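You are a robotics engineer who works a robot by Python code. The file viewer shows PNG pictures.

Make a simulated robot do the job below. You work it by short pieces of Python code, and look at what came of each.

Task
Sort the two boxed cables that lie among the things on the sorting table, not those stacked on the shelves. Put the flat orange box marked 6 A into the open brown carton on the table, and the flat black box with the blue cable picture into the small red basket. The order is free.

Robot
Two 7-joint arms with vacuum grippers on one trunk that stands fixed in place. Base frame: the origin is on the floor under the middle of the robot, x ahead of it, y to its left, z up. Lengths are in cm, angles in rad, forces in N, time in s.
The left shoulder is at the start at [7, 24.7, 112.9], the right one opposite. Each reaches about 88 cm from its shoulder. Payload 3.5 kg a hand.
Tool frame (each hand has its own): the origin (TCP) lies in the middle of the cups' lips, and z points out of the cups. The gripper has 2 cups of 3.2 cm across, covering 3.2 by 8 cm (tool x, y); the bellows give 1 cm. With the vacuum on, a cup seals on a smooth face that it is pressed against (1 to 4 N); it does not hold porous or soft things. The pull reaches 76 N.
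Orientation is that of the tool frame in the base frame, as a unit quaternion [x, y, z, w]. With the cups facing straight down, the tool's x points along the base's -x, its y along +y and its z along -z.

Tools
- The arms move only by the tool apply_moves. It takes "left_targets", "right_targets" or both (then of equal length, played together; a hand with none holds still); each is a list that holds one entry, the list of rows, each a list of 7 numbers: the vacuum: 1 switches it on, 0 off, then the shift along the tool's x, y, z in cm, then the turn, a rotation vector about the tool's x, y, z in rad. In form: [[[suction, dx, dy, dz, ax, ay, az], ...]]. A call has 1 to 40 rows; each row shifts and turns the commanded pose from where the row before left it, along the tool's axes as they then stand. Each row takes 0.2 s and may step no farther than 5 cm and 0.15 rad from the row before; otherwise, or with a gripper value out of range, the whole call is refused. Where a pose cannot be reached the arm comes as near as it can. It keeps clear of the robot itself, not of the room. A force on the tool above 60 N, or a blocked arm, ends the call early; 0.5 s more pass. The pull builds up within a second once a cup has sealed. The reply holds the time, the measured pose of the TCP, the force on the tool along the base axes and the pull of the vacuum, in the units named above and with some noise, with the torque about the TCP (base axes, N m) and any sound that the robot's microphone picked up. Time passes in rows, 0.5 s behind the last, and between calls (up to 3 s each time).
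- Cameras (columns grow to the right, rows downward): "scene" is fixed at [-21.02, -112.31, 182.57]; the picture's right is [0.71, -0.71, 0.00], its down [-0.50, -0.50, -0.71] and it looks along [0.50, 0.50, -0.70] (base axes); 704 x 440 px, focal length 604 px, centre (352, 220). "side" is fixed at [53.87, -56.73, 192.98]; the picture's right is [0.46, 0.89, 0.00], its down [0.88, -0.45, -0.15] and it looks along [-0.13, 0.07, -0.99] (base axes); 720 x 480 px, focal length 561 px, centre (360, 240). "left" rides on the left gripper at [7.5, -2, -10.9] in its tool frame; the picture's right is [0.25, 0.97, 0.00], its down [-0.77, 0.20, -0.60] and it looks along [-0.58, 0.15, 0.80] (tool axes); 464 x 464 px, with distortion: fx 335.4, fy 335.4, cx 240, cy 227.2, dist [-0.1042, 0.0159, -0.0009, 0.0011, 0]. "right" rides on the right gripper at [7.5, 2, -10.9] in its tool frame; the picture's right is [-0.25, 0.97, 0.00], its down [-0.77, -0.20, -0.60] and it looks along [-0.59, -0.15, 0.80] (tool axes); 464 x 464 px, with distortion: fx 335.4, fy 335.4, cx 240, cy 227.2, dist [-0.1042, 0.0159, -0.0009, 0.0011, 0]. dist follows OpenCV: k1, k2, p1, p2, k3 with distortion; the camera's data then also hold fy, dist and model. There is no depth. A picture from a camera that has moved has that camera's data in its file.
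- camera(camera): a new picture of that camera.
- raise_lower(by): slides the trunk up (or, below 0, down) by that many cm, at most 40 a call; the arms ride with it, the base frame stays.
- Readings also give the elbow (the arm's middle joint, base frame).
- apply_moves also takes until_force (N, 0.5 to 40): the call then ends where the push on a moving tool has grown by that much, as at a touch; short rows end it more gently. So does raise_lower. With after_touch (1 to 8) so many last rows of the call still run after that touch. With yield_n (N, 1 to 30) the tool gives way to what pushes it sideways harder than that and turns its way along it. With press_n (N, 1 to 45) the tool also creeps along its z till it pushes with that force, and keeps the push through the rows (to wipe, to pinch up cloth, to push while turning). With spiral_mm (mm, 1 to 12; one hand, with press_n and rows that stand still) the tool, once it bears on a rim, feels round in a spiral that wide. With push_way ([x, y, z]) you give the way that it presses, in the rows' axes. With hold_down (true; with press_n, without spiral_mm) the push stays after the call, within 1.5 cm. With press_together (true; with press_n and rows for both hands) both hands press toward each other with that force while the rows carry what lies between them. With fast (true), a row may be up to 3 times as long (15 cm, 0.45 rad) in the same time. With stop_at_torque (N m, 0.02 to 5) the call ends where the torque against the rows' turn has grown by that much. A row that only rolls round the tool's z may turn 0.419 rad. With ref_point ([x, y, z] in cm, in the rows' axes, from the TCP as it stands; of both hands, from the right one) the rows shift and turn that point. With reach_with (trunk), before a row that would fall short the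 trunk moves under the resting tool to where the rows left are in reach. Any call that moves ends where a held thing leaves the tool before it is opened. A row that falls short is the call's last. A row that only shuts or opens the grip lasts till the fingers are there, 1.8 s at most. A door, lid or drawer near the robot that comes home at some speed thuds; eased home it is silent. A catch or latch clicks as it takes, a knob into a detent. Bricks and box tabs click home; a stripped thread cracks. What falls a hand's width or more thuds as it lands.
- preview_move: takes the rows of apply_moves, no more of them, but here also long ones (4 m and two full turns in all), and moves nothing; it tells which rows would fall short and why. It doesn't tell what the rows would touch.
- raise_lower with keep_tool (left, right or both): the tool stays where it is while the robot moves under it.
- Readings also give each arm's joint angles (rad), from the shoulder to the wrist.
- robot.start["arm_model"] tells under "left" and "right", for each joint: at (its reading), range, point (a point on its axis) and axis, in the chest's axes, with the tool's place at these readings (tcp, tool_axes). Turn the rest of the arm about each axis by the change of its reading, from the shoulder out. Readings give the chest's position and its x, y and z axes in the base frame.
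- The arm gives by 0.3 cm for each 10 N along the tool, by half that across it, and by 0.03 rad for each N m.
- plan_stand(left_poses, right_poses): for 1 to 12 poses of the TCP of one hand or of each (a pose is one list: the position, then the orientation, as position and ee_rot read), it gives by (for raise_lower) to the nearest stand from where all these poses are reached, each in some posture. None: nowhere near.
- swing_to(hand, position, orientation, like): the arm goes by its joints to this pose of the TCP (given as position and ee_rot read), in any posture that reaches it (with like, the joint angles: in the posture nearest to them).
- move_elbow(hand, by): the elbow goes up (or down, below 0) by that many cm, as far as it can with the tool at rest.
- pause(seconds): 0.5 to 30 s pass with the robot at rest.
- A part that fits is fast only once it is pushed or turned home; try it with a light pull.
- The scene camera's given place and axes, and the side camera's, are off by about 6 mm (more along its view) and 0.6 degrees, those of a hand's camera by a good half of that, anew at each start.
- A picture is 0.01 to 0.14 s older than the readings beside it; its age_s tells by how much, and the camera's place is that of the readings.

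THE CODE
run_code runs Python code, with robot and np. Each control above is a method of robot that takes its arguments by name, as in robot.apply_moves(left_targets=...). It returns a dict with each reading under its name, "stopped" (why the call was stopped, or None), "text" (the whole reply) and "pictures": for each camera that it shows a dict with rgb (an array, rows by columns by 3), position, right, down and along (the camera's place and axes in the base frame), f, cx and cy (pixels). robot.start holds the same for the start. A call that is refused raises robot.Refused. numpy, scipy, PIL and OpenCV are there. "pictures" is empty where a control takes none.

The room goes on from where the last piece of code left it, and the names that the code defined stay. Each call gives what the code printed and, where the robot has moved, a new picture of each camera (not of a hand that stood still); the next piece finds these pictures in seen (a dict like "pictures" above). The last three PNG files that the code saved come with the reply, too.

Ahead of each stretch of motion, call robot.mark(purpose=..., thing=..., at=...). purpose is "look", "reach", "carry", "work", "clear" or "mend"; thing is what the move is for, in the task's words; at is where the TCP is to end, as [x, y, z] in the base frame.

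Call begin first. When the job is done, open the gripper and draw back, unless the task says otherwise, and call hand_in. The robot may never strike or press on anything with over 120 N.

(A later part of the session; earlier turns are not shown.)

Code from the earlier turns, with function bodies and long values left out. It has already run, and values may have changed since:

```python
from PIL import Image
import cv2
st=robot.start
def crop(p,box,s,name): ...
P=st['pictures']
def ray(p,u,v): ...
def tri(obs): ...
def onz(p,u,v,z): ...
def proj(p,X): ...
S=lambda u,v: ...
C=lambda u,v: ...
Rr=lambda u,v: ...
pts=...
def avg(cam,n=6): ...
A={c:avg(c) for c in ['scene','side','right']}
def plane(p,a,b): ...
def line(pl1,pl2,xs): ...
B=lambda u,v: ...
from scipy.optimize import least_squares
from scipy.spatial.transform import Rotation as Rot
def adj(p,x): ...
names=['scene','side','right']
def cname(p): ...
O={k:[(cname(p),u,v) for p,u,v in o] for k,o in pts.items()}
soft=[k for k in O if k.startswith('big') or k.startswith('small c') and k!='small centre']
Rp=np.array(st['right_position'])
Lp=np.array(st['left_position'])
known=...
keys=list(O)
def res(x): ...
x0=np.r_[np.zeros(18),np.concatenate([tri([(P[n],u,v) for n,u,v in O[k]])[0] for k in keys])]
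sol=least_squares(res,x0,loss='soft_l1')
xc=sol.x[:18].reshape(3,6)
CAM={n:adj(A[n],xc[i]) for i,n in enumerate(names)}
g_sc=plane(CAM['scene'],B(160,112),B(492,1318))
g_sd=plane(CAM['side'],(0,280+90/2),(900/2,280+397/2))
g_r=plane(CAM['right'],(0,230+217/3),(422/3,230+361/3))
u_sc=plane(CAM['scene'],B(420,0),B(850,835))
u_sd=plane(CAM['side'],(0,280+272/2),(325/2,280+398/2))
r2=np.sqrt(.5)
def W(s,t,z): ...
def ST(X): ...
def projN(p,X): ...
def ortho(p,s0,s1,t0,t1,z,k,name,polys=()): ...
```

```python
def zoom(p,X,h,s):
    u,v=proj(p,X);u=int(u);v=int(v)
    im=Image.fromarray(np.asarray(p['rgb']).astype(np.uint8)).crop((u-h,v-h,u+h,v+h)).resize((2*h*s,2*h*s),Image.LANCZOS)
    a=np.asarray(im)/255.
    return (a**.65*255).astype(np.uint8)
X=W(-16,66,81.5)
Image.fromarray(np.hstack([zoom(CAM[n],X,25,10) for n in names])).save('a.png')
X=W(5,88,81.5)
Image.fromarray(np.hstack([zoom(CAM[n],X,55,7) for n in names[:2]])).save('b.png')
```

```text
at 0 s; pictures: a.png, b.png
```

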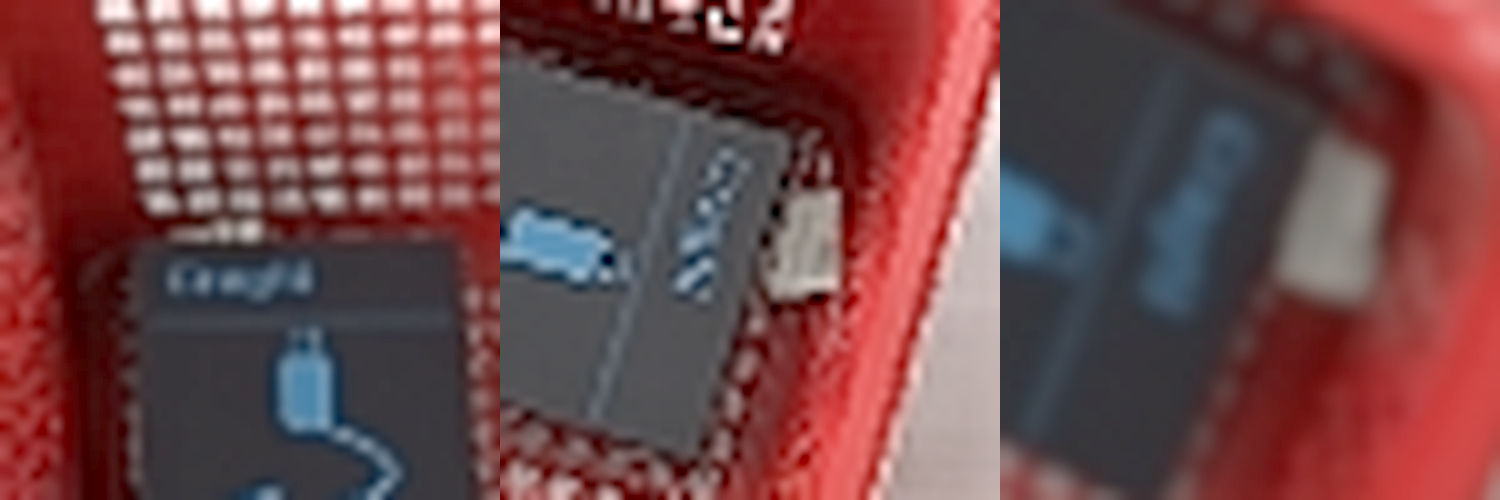

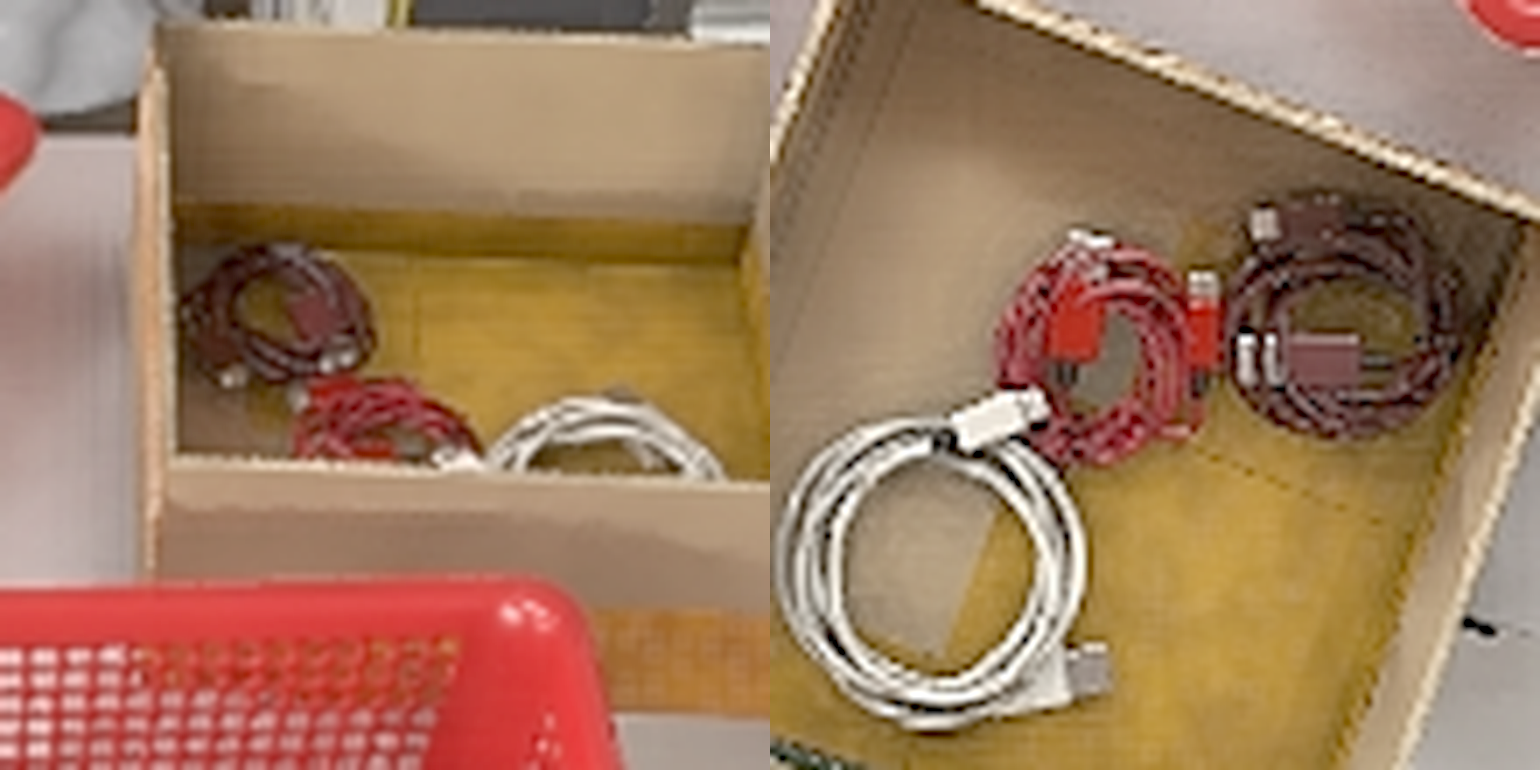

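```python
def overlay(p,box,s,segs,name=None):
    im=np.array(Image.fromarray(np.asarray(p['rgb']).astype(np.uint8)).crop(box).resize(((box[2]-box[0])*s,(box[3]-box[1])*s),Image.LANCZOS))
    im=((im/255.)**.7*255).astype(np.uint8)
    for a,b in segs:
        pa=(proj(p,a)+.5-box[:2])*s;pb=(proj(p,b)+.5-box[:2])*s
        cv2.line(im,tuple(pa.round().astype(int)),tuple(pb.round().astype(int)),(255,255,0),1)
    if name: Image.fromarray(im).save(name)
    return im
import itertools
def housing(c,hw,hh,d0,d1):
    V={k:c['position']+k[0]*hw*c['right']+k[1]*hh*c['down']+(d0 if k[2]<0 else d1)*c['along'] for k in itertools.product((-1,1),repeat=3)}
    return [(V[a],V[b]) for a in V for b in V if sum(x!=y for x,y in zip(a,b))==1]
overlay(CAM['scene'],(220,10,340,130),9,housing(P['right'],1.3,1.3,-2.6,0),'a.png')
overlay(CAM['side'],(660,50,720,190),8,housing(P['left'],1.3,1.3,-2.6,0),'b.png');
```

```text
at 0 s; pictures: a.png, b.png
```

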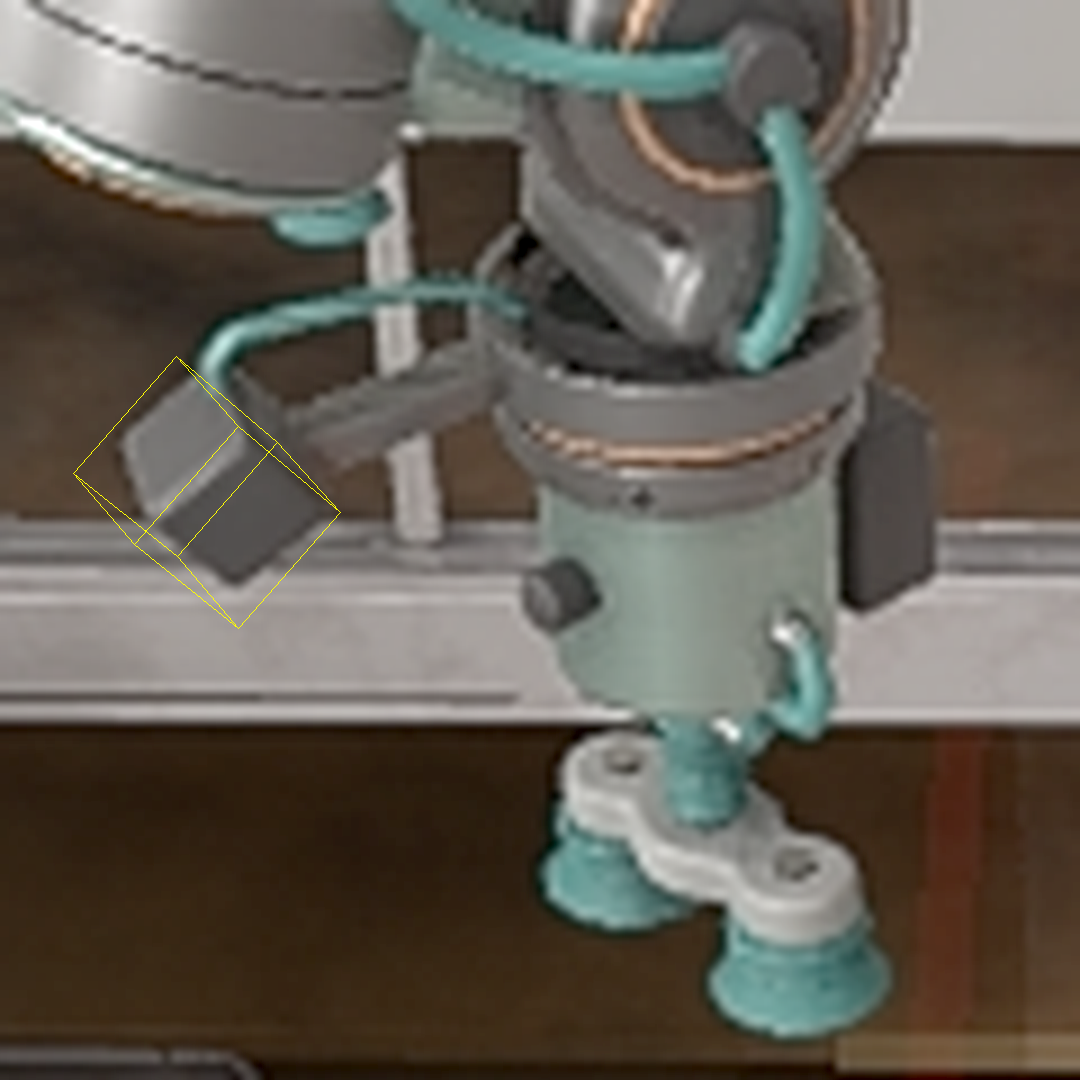

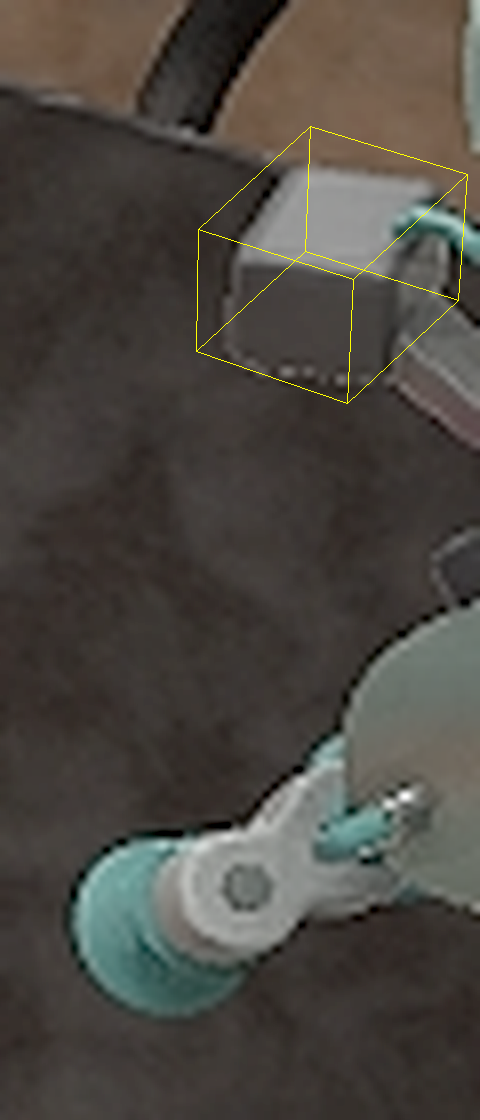

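```python
def Ryaw(a):   # tool x at angle a (deg) in table axes (s,t), cups down
    a=np.radians(a);x=W(np.cos(a),np.sin(a),0);z=np.array([0,0,-1.]);return Rot.from_matrix(np.c_[x,np.cross(z,x),z])
def rows_from(p0,R0,poses,vac):
    rows=[];p=np.array(p0,float);R=R0
    for i,(q,Q) in enumerate(poses):
        v=vac[i] if hasattr(vac,'__len__') else vac
        rows.append([v]+list(map(float,R.inv().apply(q-p)))+list(map(float,(R.inv()*Q).as_rotvec())));p=np.array(q,float);R=Q
    return rows
last=st
def pose(): return np.array(last['right_position']),Rot.from_quat(last['right_ee_rot'])
way=[(-23.8,67.1,95,-91.5),(-23.8,67.1,81.5,-91.5),(-23.8,67.1,97,-91.5),(6,63,97,-56),(6,63,82,-56),(6,63,96,-56),(-26.9,78.8,96,0),(-26.9,78.8,81.5,0),(-26.9,78.8,97,0),(3.5,86,97,-87),(3.5,86,83,-87),(3.5,85,97,-87),(-3,65,110,-100)]
ps=[(W(*w[:3]),Ryaw(w[3])) for w in way]
r=robot.preview_move(right_targets=[rows_from(*pose(),ps,0)])
print(r)
for n in (2,5,8,11):
    r=robot.preview_move(right_targets=[rows_from(*pose(),ps[:n],0)]);print(n,r['text'])
```

```text
{'stopped': None, 'text': 'every row is in reach', 'every row is in reach': '', 'pictures': {}}
2 every row is in reach
5 every row is in reach
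8 every row is in reach
11 every row is in reach
at 0 s; pictures: scene, side
```

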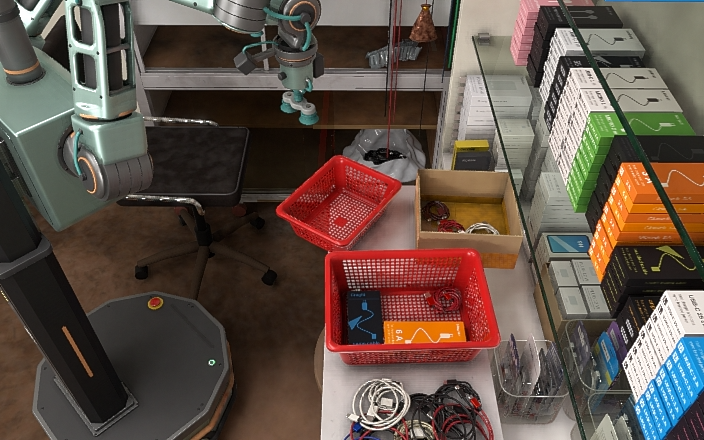

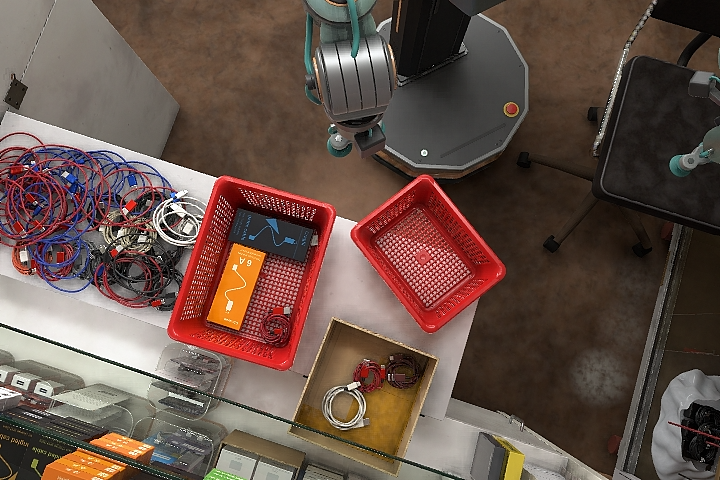

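```python
def cur():
    p,R=pose();x=ST(R.apply([1,0,0]));return np.r_[ST(p),np.degrees(np.arctan2(x[1],x[0]))]
def smooth(wps,rad=5,vmax=3.6,acc=1.0,wy=.4):
    Wp=[np.array(w,float)*[1,1,1,wy] for w in wps];pl=[Wp[0]]
    for i in range(1,len(Wp)-1):
        a,b,c=Wp[i-1:i+2];r=rad[i-1] if hasattr(rad,'__len__') else rad
        la=np.linalg.norm((b-a)[:3]);lc=np.linalg.norm((c-b)[:3])
        p0=b+(a-b)*min(r/la,.5 if i>1 else 1);p2=b+(c-b)*min(r/lc,.5 if i<len(Wp)-2 else 1)
        for u in np.linspace(0,1,20): pl.append((1-u)**2*p0+2*u*(1-u)*b+u*u*p2)
    pl.append(Wp[-1]);pl=np.array(pl)
    d=np.r_[0,np.cumsum(np.linalg.norm(np.diff(pl,axis=0),axis=1)+1e-9)];L=d[-1]
    n=2
    while True:
        v=np.minimum(vmax,acc*(np.minimum(np.arange(n),np.arange(n)[::-1])+.7))
        if v.sum()>=L:break
        n+=1
    q=np.cumsum(v)/v.sum()*L
    return np.stack([np.interp(q,d,pl[:,k]) for k in range(4)],1)/[1,1,1,wy]
def torows(path,vac):
    rows=rows_from(*pose(),[(W(*w[:3]),Ryaw(w[3])) for w in path],vac);return rows
def go(path,vac,**kw):
    global last
    last=robot.apply_moves(right_targets=[torows(path,vac)],**kw)
    print('stopped',last['stopped'],'| at',cur(),'F',last['right_contact_force'],'M',last['right_moment'],'pull',last['right_pull'])
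    return last
path=smooth([cur(),(-23.8,67.1,99,-91.5),(-23.8,67.1,86,-91.5)],rad=8,vmax=4,wy=.5)
print(path)
robot.mark(purpose='reach',thing='flat black box with the blue cable picture',at=list(map(float,W(-23.8,67.1,82))))
go(path,0);print(last['text'])
```

```text
[[  -9.7    55.68  122.04 -134.08]
 [ -10.35   56.21  120.98 -132.11]
 [ -11.39   57.05  119.29 -128.99]
 [ -12.8    58.19  116.97 -124.71]
 [ -14.33   59.43  114.47 -120.09]
 [ -15.86   60.67  111.97 -115.46]
 [ -17.4    61.91  109.47 -110.84]
 [ -18.93   63.15  106.96 -106.21]
 [ -20.45   64.39  104.44 -101.62]
 [ -21.82   65.5   101.59  -97.48]
 [ -22.91   66.38   98.31  -94.2 ]
 [ -23.59   66.93   94.63  -92.14]
 [ -23.8    67.1    91.02  -91.5 ]
 [ -23.8    67.1    88.36  -91.5 ]
 [ -23.8    67.1    86.69  -91.5 ]
 [ -23.8    67.1    86.    -91.5 ]]
stopped None | at [-23.88  67.11  86.16 -91.57] F [-0.1, 0.0, -0.7] M [0.02, 0.01, -0.02] pull 0.1
clock: 3.7
left_position: [55.32, -1.61, 112.85]
left_ee_rot: [0.0, 1.0, 0.0, 0.0]
left_contact_force: [-0.6, 0.3, -0.3]
left_moment: [-0.05, -0.03, 0.01]
left_pull: 0.1
left_joint angles: [2.463, -0.195, 0.792, 1.208, 0.955, -1.14, -0.161]
left_elbow: [30.31, 15.6, 138.57]
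right_position: [30.57, -64.34, 86.16]
right_ee_rot: [0.37, 0.929, -0.002, 0.0]
right_contact_force: [-0.1, 0.0, -0.7]
right_moment: [0.02, 0.01, -0.02]
right_pull: 0.1
right_joint angles: [2.29, 0.518, -1.038, 1.827, -0.548, -0.394, -0.054]
right_elbow: [30.34, -44.59, 131.38]
right joints allow a turn about the tool's z of: [3.491, -3.142]
trunk travel left (down, up): [-62.5, 21.5]
chest position: [-0.01, -0.07, 112.75]
chest axes: [[1.0, 0.0, -0.0002], [0.0, 1.0, 0.0003], [0.0002, -0.0003, 1.0]]
at 4 s; pictures: scene, right, side
```

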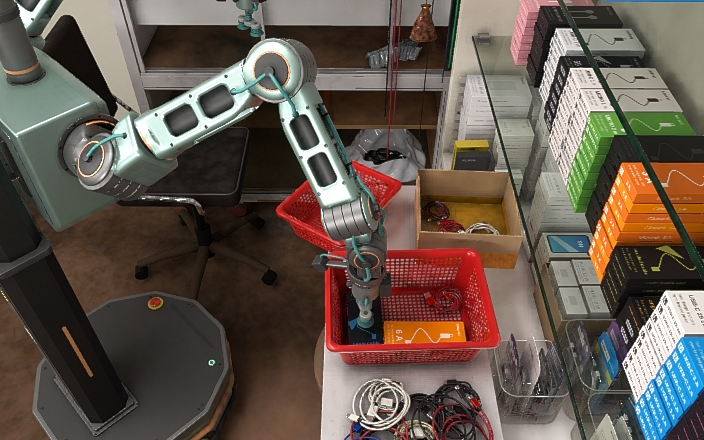

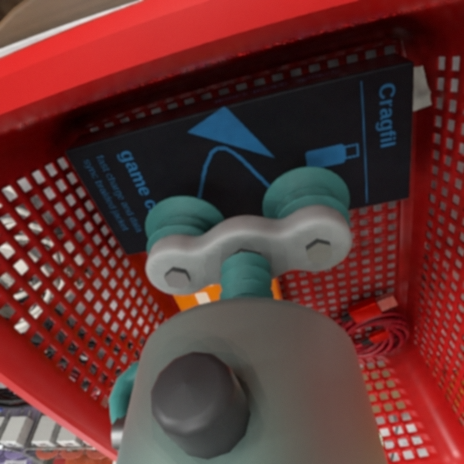

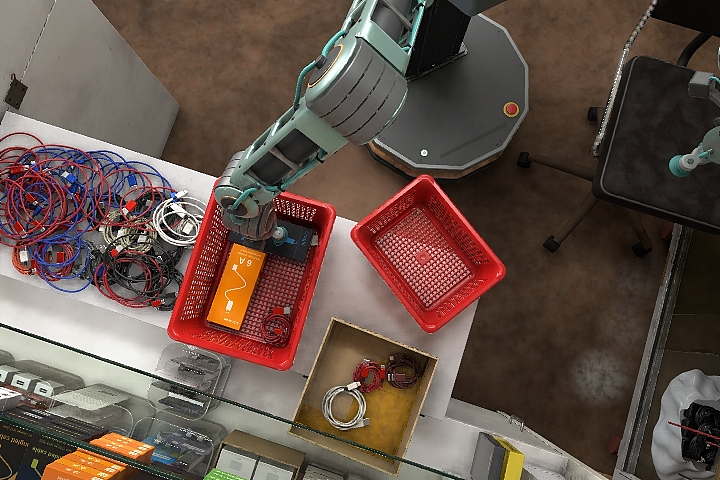

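```python
h=avg('right',4)
bk=[(-31.85,63.88),(-15.96,63.5),(-15.81,70.23),(-31.58,70.69)]
segs=[(W(*bk[i],82.15),W(*bk[(i+1)%4],82.15)) for i in range(4)]
overlay(h,(0,0,464,300),3,segs,'a.png')
ortho(h,-36,-10,58,76,82.15,40,'b.png',[bk]);
print(ST(h['position']))
```

```text
[-22.14  59.64  96.92]
at 4 s; pictures: a.png, b.png
```

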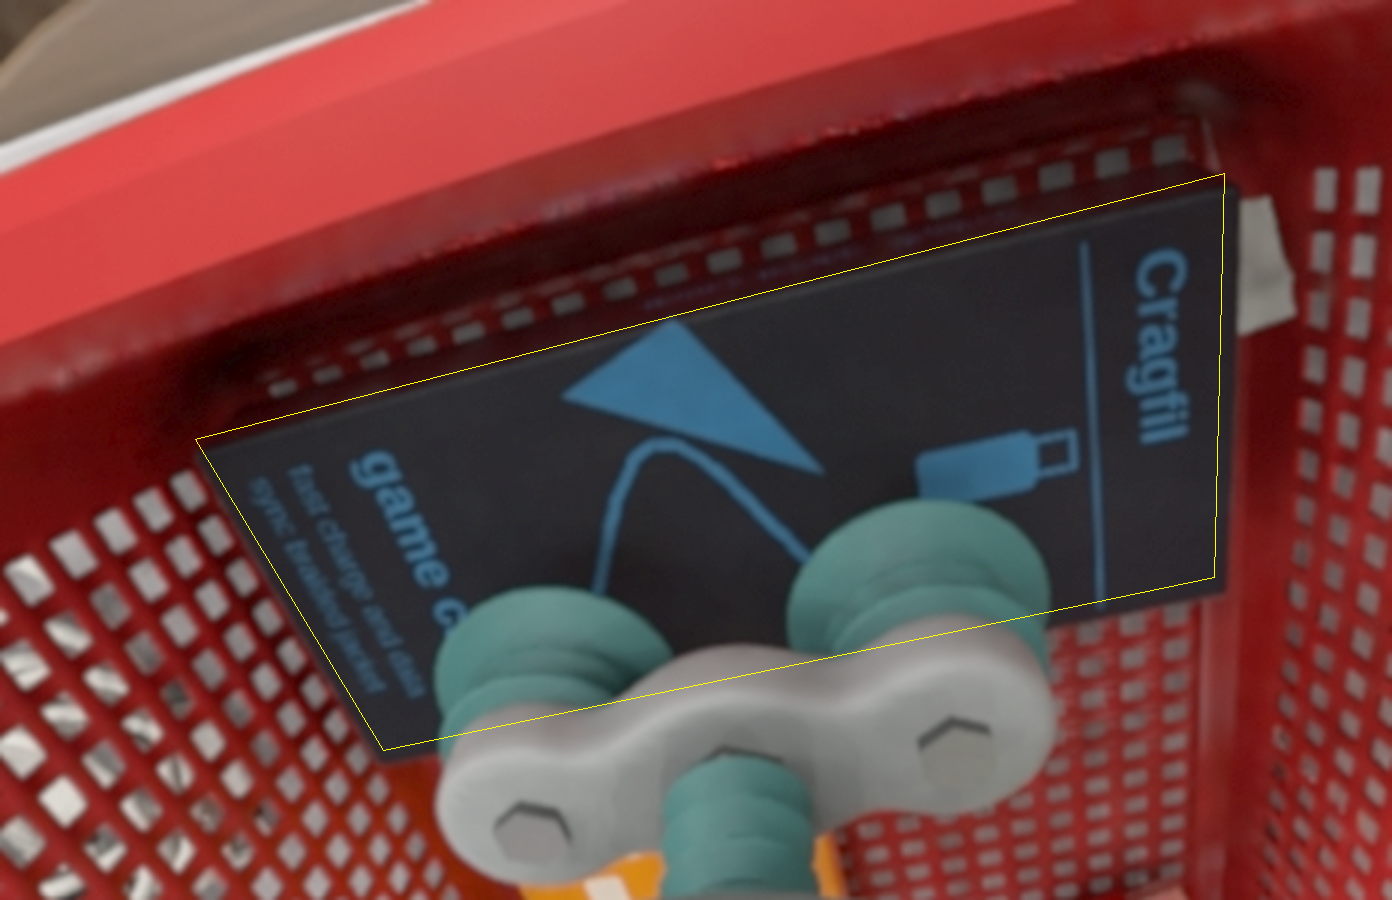

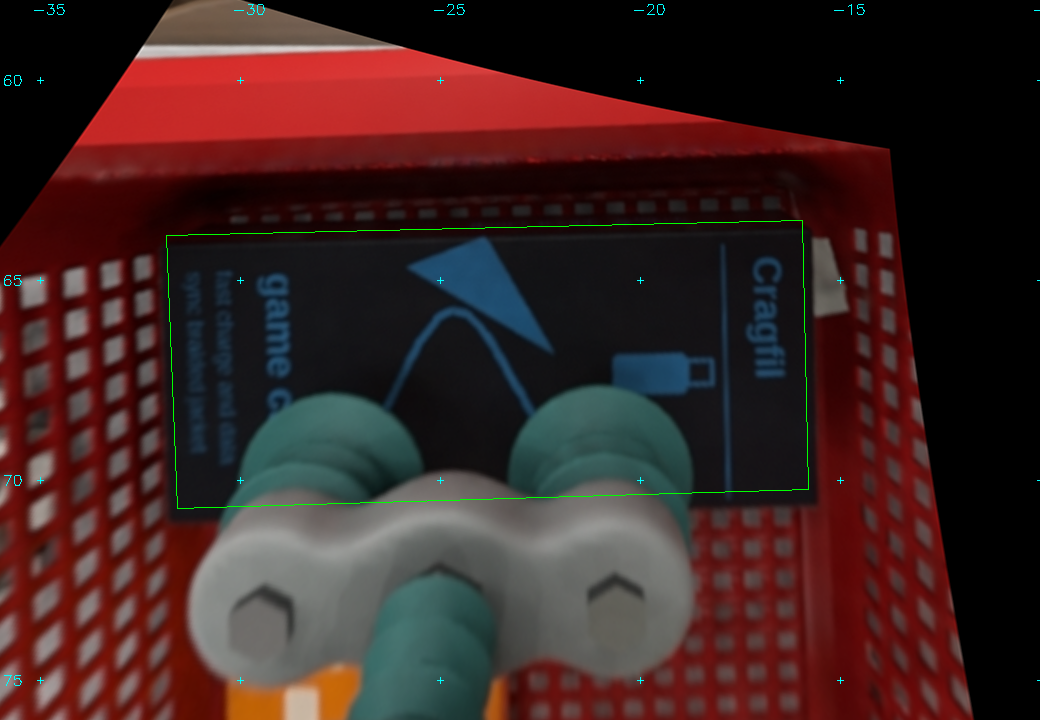

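```python
c=cur()
path=[(-23.8,67.15,z,-91.5) for z in np.r_[np.arange(c[2]-.5,83,-.5),np.arange(82.8,81.3,-.3)]]
go(path,1,until_force=3);print(last['text'])
```

```text
stopped stopped in row 11 (right hand): the force on the tool changed by as much as was asked; the commanded pose now lies on the row's line, as far along as the tool got | at [-23.84  67.06  82.45 -91.57] F [-0.6, -0.2, 0.4] M [0.01, 0.01, 0.01] pull 75.5
clock: 6.3
left_position: [55.3, -1.55, 112.86]
left_ee_rot: [0.0, 1.0, 0.0, 0.0]
left_contact_force: [-0.7, 0.4, 0.1]
left_moment: [0.02, 0.03, -0.01]
left_pull: 0.0
left_joint angles: [2.463, -0.195, 0.792, 1.208, 0.955, -1.141, -0.161]
left_elbow: [30.31, 15.6, 138.57]
right_position: [30.56, -64.28, 82.45]
right_ee_rot: [0.37, 0.929, -0.002, 0.0]
right_contact_force: [-0.6, -0.2, 0.4]
right_moment: [0.01, 0.01, 0.01]
right_pull: 75.5
right_joint angles: [2.21, 0.571, -0.963, 1.794, -0.525, -0.333, -0.047]
right_elbow: [31.32, -46.31, 128.61]
right joints allow a turn about the tool's z of: [3.491, -3.316]
trunk travel left (down, up): [-62.4, 21.6]
chest position: [0.02, 0.06, 112.84]
chest axes: [[1.0, 0.0, 0.0], [0.0, 1.0, -0.0003], [0.0, 0.0003, 1.0]]
stopped in row 11 (right hand): the force on the tool changed by as much as was asked; the commanded pose now lies on the row's line, as far along as the tool got
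at 6 s; pictures: scene, right, side
```

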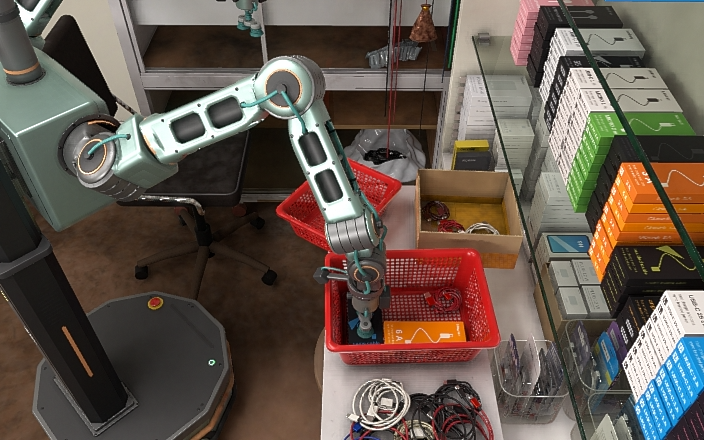

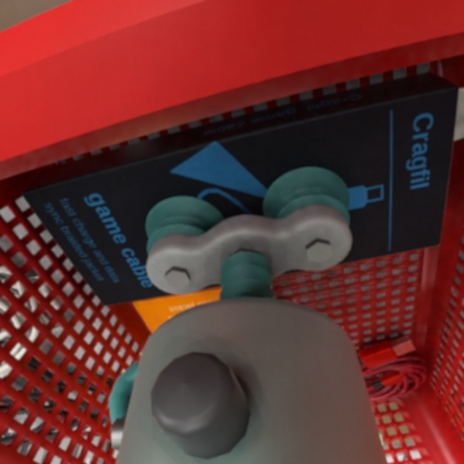

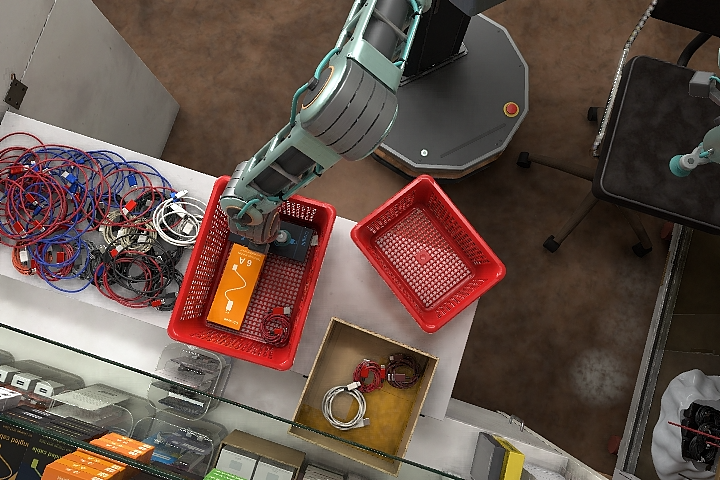

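```python
c=cur()
tg=(5.7,63.0)
path=smooth([c,(c[0],c[1],97.5,c[3]),(*tg,97.5,-55.6),(*tg,85,-55.6)],rad=[5,6],vmax=3.2,acc=.8,wy=.4)
print(path)
robot.mark(purpose='carry',thing='flat black box into the small red basket',at=list(map(float,W(*tg,82.4))))
go(path,1);print(last['text'])
```

```text
[[-23.84  67.06  82.99 -91.57]
 [-23.84  67.06  84.29 -91.57]
 [-23.84  67.06  86.35 -91.57]
 [-23.84  67.06  89.18 -91.57]
 [-23.84  67.06  92.24 -91.57]
 [-23.32  66.99  95.21 -90.93]
 [-21.27  66.71  97.11 -88.43]
 [-18.58  66.34  97.5  -85.15]
 [-15.85  65.96  97.5  -81.83]
 [-13.12  65.59  97.5  -78.51]
 [-10.39  65.21  97.5  -75.18]
 [ -7.66  64.84  97.5  -71.86]
 [ -4.93  64.46  97.5  -68.54]
 [ -2.2   64.09  97.5  -65.21]
 [  0.53  63.71  97.47 -61.89]
 [  3.17  63.35  96.77 -58.68]
 [  5.11  63.08  94.69 -56.32]
 [  5.69  63.    91.73 -55.61]
 [  5.7   63.    88.9  -55.6 ]
 [  5.7   63.    86.84 -55.6 ]
 [  5.7   63.    85.54 -55.6 ]
 [  5.7   63.    85.   -55.6 ]]
stopped None | at [  5.79  63.18  85.09 -55.55] F [-0.1, -0.6, -0.3] M [0.0, -0.01, 0.0] pull 75.1
clock: 11.2
left_position: [55.3, -1.56, 112.86]
left_ee_rot: [0.0, 1.0, 0.0, 0.0]
left_contact_force: [-1.2, -1.0, 0.1]
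left_moment: [0.02, 0.03, -0.02]
left_pull: 0.1
left_joint angles: [2.463, -0.195, 0.792, 1.208, 0.955, -1.14, -0.161]
left_elbow: [30.31, 15.59, 138.72]
right_position: [48.77, -40.58, 85.09]
right_ee_rot: [0.639, 0.769, 0.002, -0.002]
right_contact_force: [-0.1, -0.6, -0.3]
right_moment: [0.0, -0.01, 0.0]
right_pull: 75.1
right_joint angles: [2.222, 0.059, -0.499, 1.878, -0.389, -0.37, 1.169]
right_elbow: [37.24, -28.58, 132.33]
right joints allow a turn about the tool's z of: [2.094, -4.538]
trunk travel left (down, up): [-62.4, 21.6]
chest position: [0.02, 0.05, 112.87]
chest axes: [[1.0, 0.0, 0.0], [0.0, 1.0, -0.0002], [0.0, 0.0002, 1.0]]
at 11 s; pictures: scene, right, side
```

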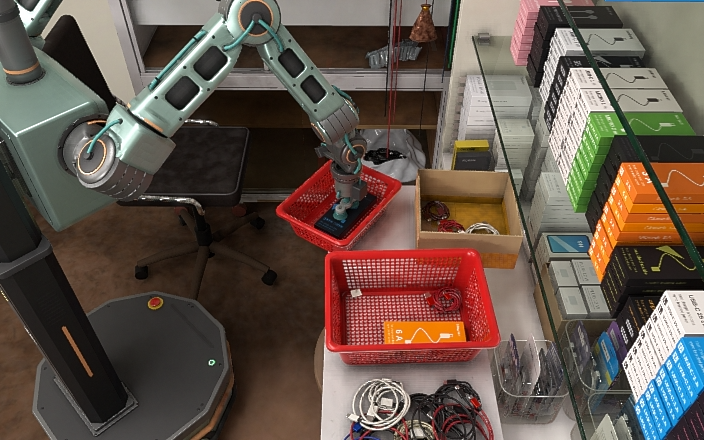

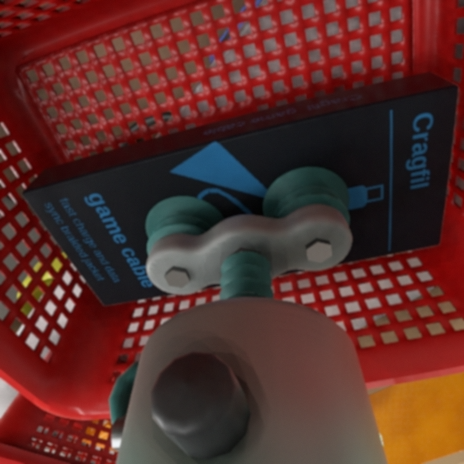

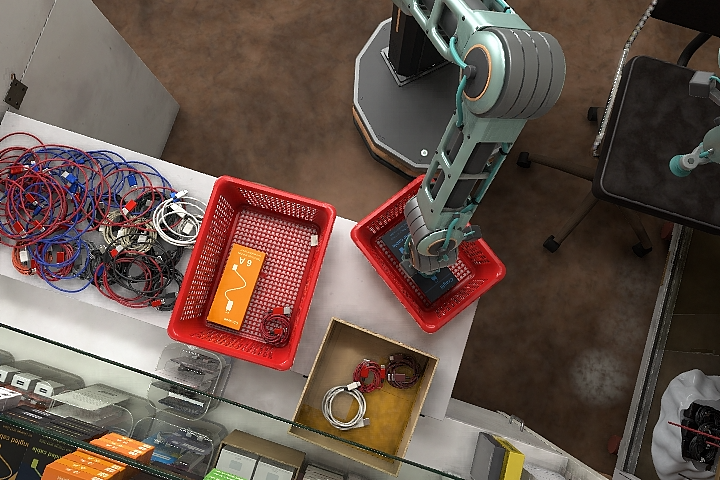

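```python
h=avg('right',4);c=cur()
def foot(c,L=16,Wd=6.8,off=(0,0)):
    a=np.radians(c[3]);x=np.array([np.cos(a),np.sin(a)]);y=np.array([-np.sin(a),np.cos(a)])
    return [c[:2]+x*(i*Wd/2+off[0])+y*(j*L/2+off[1]) for i,j in((1,1),(1,-1),(-1,-1),(-1,1))]
fl=[(2.6,52.4),(16.75,61.9),(10.25,71.25),(-3.6,61.6)]
ortho(h,-8,22,48,76,80.2,30,'a.png',[foot(c),fl]);
ortho(h,-8,22,48,76,c[2],30,'b.png',[foot(c)]);
```

```text
at 11 s; pictures: a.png, b.png
```

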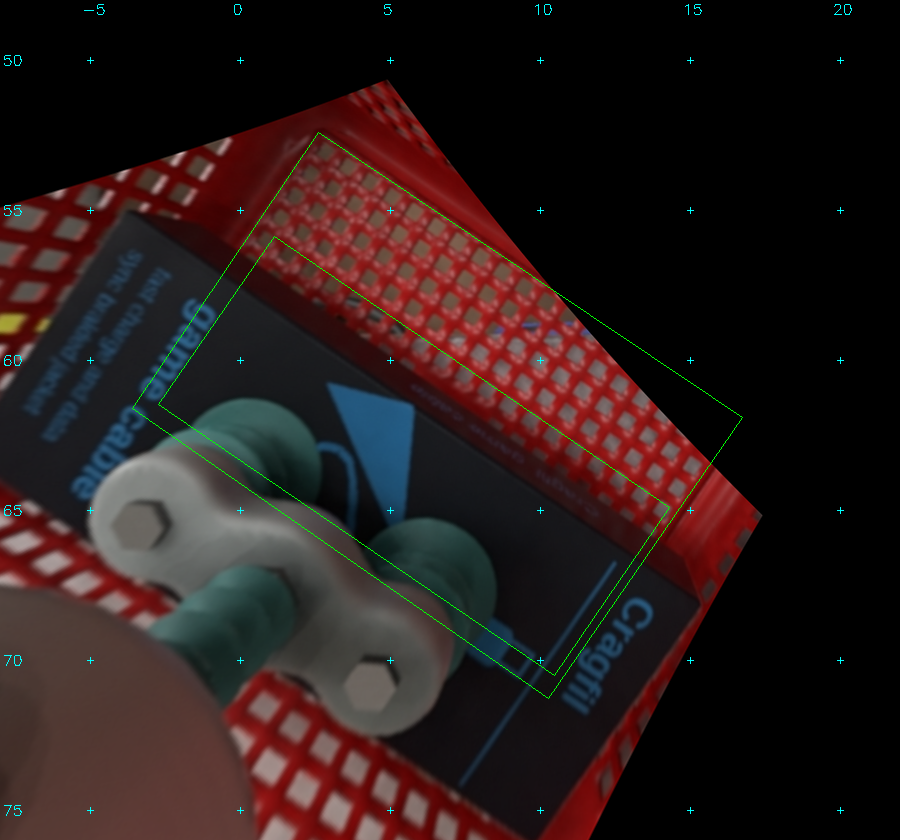

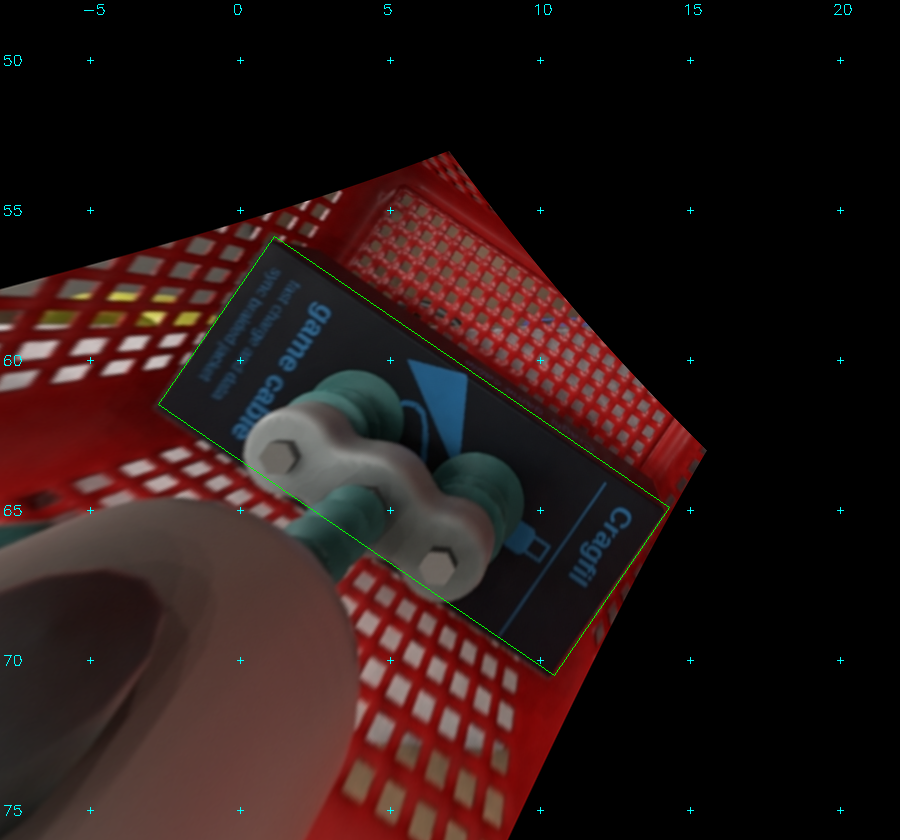

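```python
c=cur()
path=[(c[0],c[1],z,c[3]) for z in np.r_[np.arange(c[2]-.5,83,-.5),np.arange(82.85,81.5,-.2)]]
go(path,1,until_force=2);print(last['text'])
```

```text
stopped stopped in row 9 (right hand): the force on the tool changed by as much as was asked; the commanded pose now lies on the row's line, as far along as the tool got | at [  5.83  63.1   82.38 -55.55] F [-0.8, 0.1, -0.2] M [0.01, 0.07, -0.03] pull 75.5
clock: 13.4
left_position: [55.3, -1.55, 112.86]
left_ee_rot: [0.0, 1.0, 0.0, 0.0]
left_contact_force: [-0.8, 0.0, 0.2]
left_moment: [0.02, 0.0, 0.01]
left_pull: 0.1
left_joint angles: [2.463, -0.195, 0.792, 1.208, 0.955, -1.14, -0.161]
left_elbow: [30.31, 15.59, 138.72]
right_position: [48.74, -40.5, 82.38]
right_ee_rot: [0.639, 0.769, -0.001, 0.001]
right_contact_force: [-0.8, 0.1, -0.2]
right_moment: [0.01, 0.07, -0.03]
right_pull: 75.5
right_joint angles: [2.161, 0.073, -0.48, 1.861, -0.374, -0.318, 1.171]
right_elbow: [37.86, -28.78, 130.06]
right joints allow a turn about the tool's z of: [2.094, -4.538]
trunk travel left (down, up): [-62.5, 21.5]
chest position: [0.02, 0.05, 112.87]
chest axes: [[1.0, 0.0, 0.0], [0.0, 1.0, -0.0002], [0.0, 0.0002, 1.0]]
stopped in row 9 (right hand): the force on the tool changed by as much as was asked; the commanded pose now lies on the row's line, as far along as the tool got
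at 13 s; pictures: scene, right, side
```

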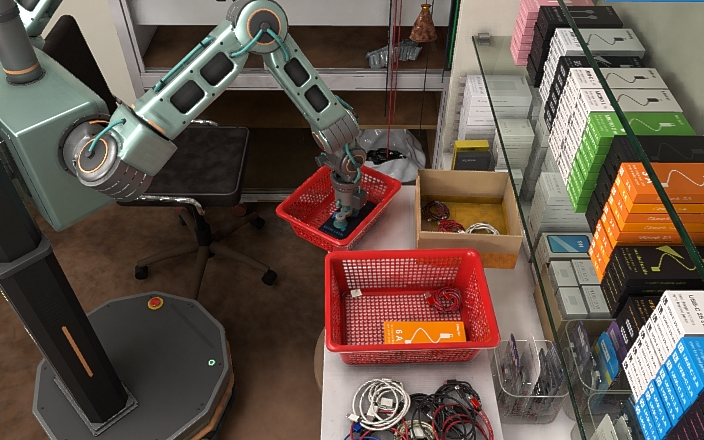

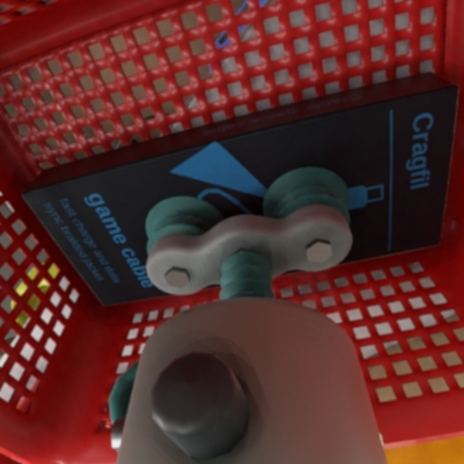

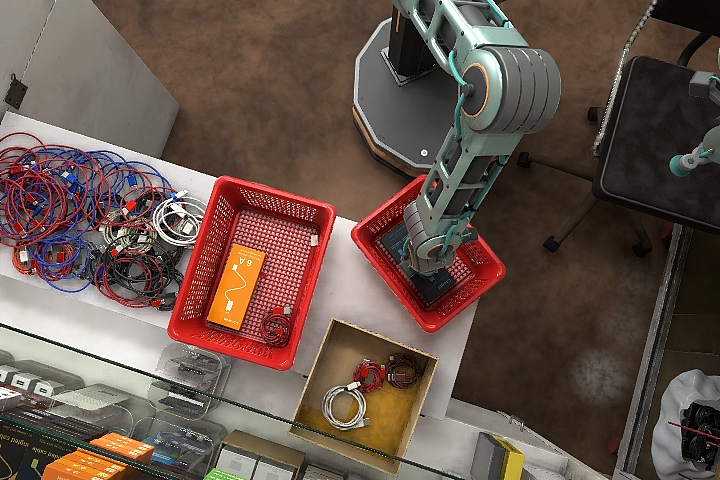

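```python
c=cur()
robot.mark(purpose='clear',thing='flat black box in the small red basket',at=list(map(float,W(c[0],c[1],86))))
last=robot.apply_moves(right_targets=[[[0,0,0,0,0,0,0]]*2]);print('pull',last['right_pull'],last['right_contact_force'])
if last['right_pull']<3:
    c=cur()
    path=smooth([c,(c[0],c[1],96,c[3]),(-26.87,78.7,96,0),(-26.87,78.7,85.5,0)],rad=[6,6],vmax=3.8,acc=.9,wy=.4)
    print(path)
    robot.mark(purpose='reach',thing='flat orange box marked 6 A',at=list(map(float,W(-26.87,78.7,82.3))))
    go(path,0);print(last['text'])
```

```text
pull 0.1 [-1.0, -0.1, -0.3]
[[  5.82  63.12  82.96 -55.71]
 [  5.82  63.12  84.4  -55.71]
 [  5.82  63.12  86.71 -55.71]
 [  5.82  63.12  89.86 -55.71]
 [  5.22  63.41  93.32 -54.69]
 [  3.09  64.43  95.49 -51.05]
 [  0.36  65.72  96.   -46.41]
 [ -2.4   67.04  96.   -41.7 ]
 [ -5.17  68.36  96.   -36.98]
 [ -7.94  69.68  96.   -32.27]
 [-10.7   71.    96.   -27.56]
 [-13.47  72.31  96.   -22.84]
 [-16.23  73.63  96.   -18.13]
 [-19.    74.95  96.   -13.41]
 [-21.76  76.27  95.99  -8.7 ]
 [-24.47  77.55  95.33  -4.1 ]
 [-26.43  78.49  92.92  -0.75]
 [-26.87  78.7   89.85   0.  ]
 [-26.87  78.7   87.54   0.  ]
 [-26.87  78.7   86.1    0.  ]
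 [-26.87  78.7   85.5    0.  ]]
stopped None | at [-26.88  78.64  85.71  -0.03] F [-0.5, 0.2, -0.2] M [0.01, -0.03, 0.03] pull 0.0
clock: 19.2
left_position: [55.3, -1.61, 112.87]
left_ee_rot: [0.0, 1.0, 0.0, 0.0]
left_contact_force: [0.5, 0.9, 0.1]
left_moment: [-0.01, -0.01, 0.0]
left_pull: 0.0
left_joint angles: [2.463, -0.195, 0.792, 1.208, 0.955, -1.14, -0.161]
left_elbow: [30.31, 15.59, 138.72]
right_position: [36.6, -74.62, 85.71]
right_ee_rot: [0.924, 0.383, -0.002, 0.001]
right_contact_force: [-0.5, 0.2, -0.2]
right_moment: [0.01, -0.03, 0.03]
right_pull: 0.0
right_joint angles: [2.292, 0.801, -0.78, 1.302, -0.258, -0.737, 1.489]
right_elbow: [26.09, -51.94, 126.72]
right joints allow a turn about the tool's z of: [2.443, -5.236]
trunk travel left (down, up): [-62.5, 21.5]
chest position: [0.01, -0.06, 112.9]
chest axes: [[1.0, 0.0, 0.0], [0.0, 1.0, 0.0003], [0.0, -0.0003, 1.0]]
at 19 s; pictures: scene, right, side
```

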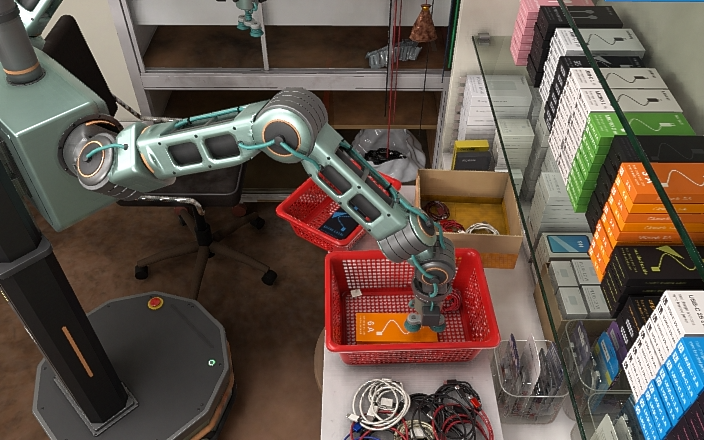

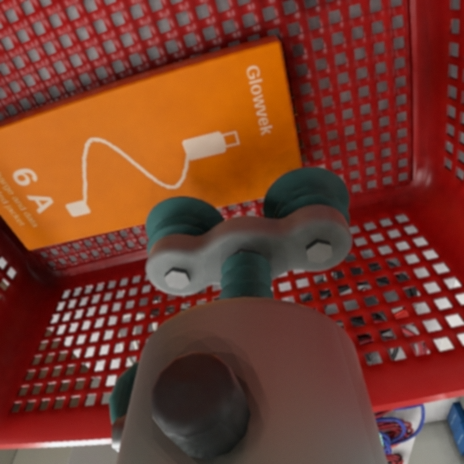

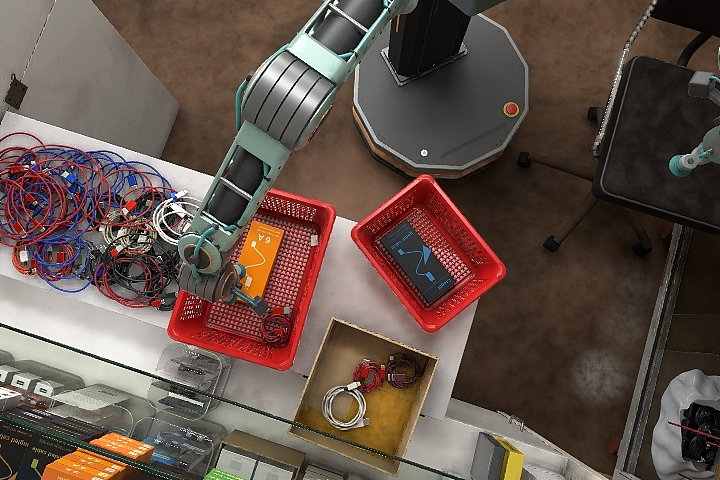

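```python
h=avg('right',4);sd=adj(avg('side',4),xc[1]);sc=adj(avg('scene',4),xc[0]);c=cur()
ortho(h,-36,-12,60,90,82.4,30,'a.png',[foot(c)]);
ortho(sd,-42,-5,54,96,82.3,22,'b.png',[foot(c)]);
ortho(sc,-42,-5,54,96,82.3,22,'c.png',[foot(c)]);
```

```text
at 19 s; pictures: a.png, b.png, c.png
```

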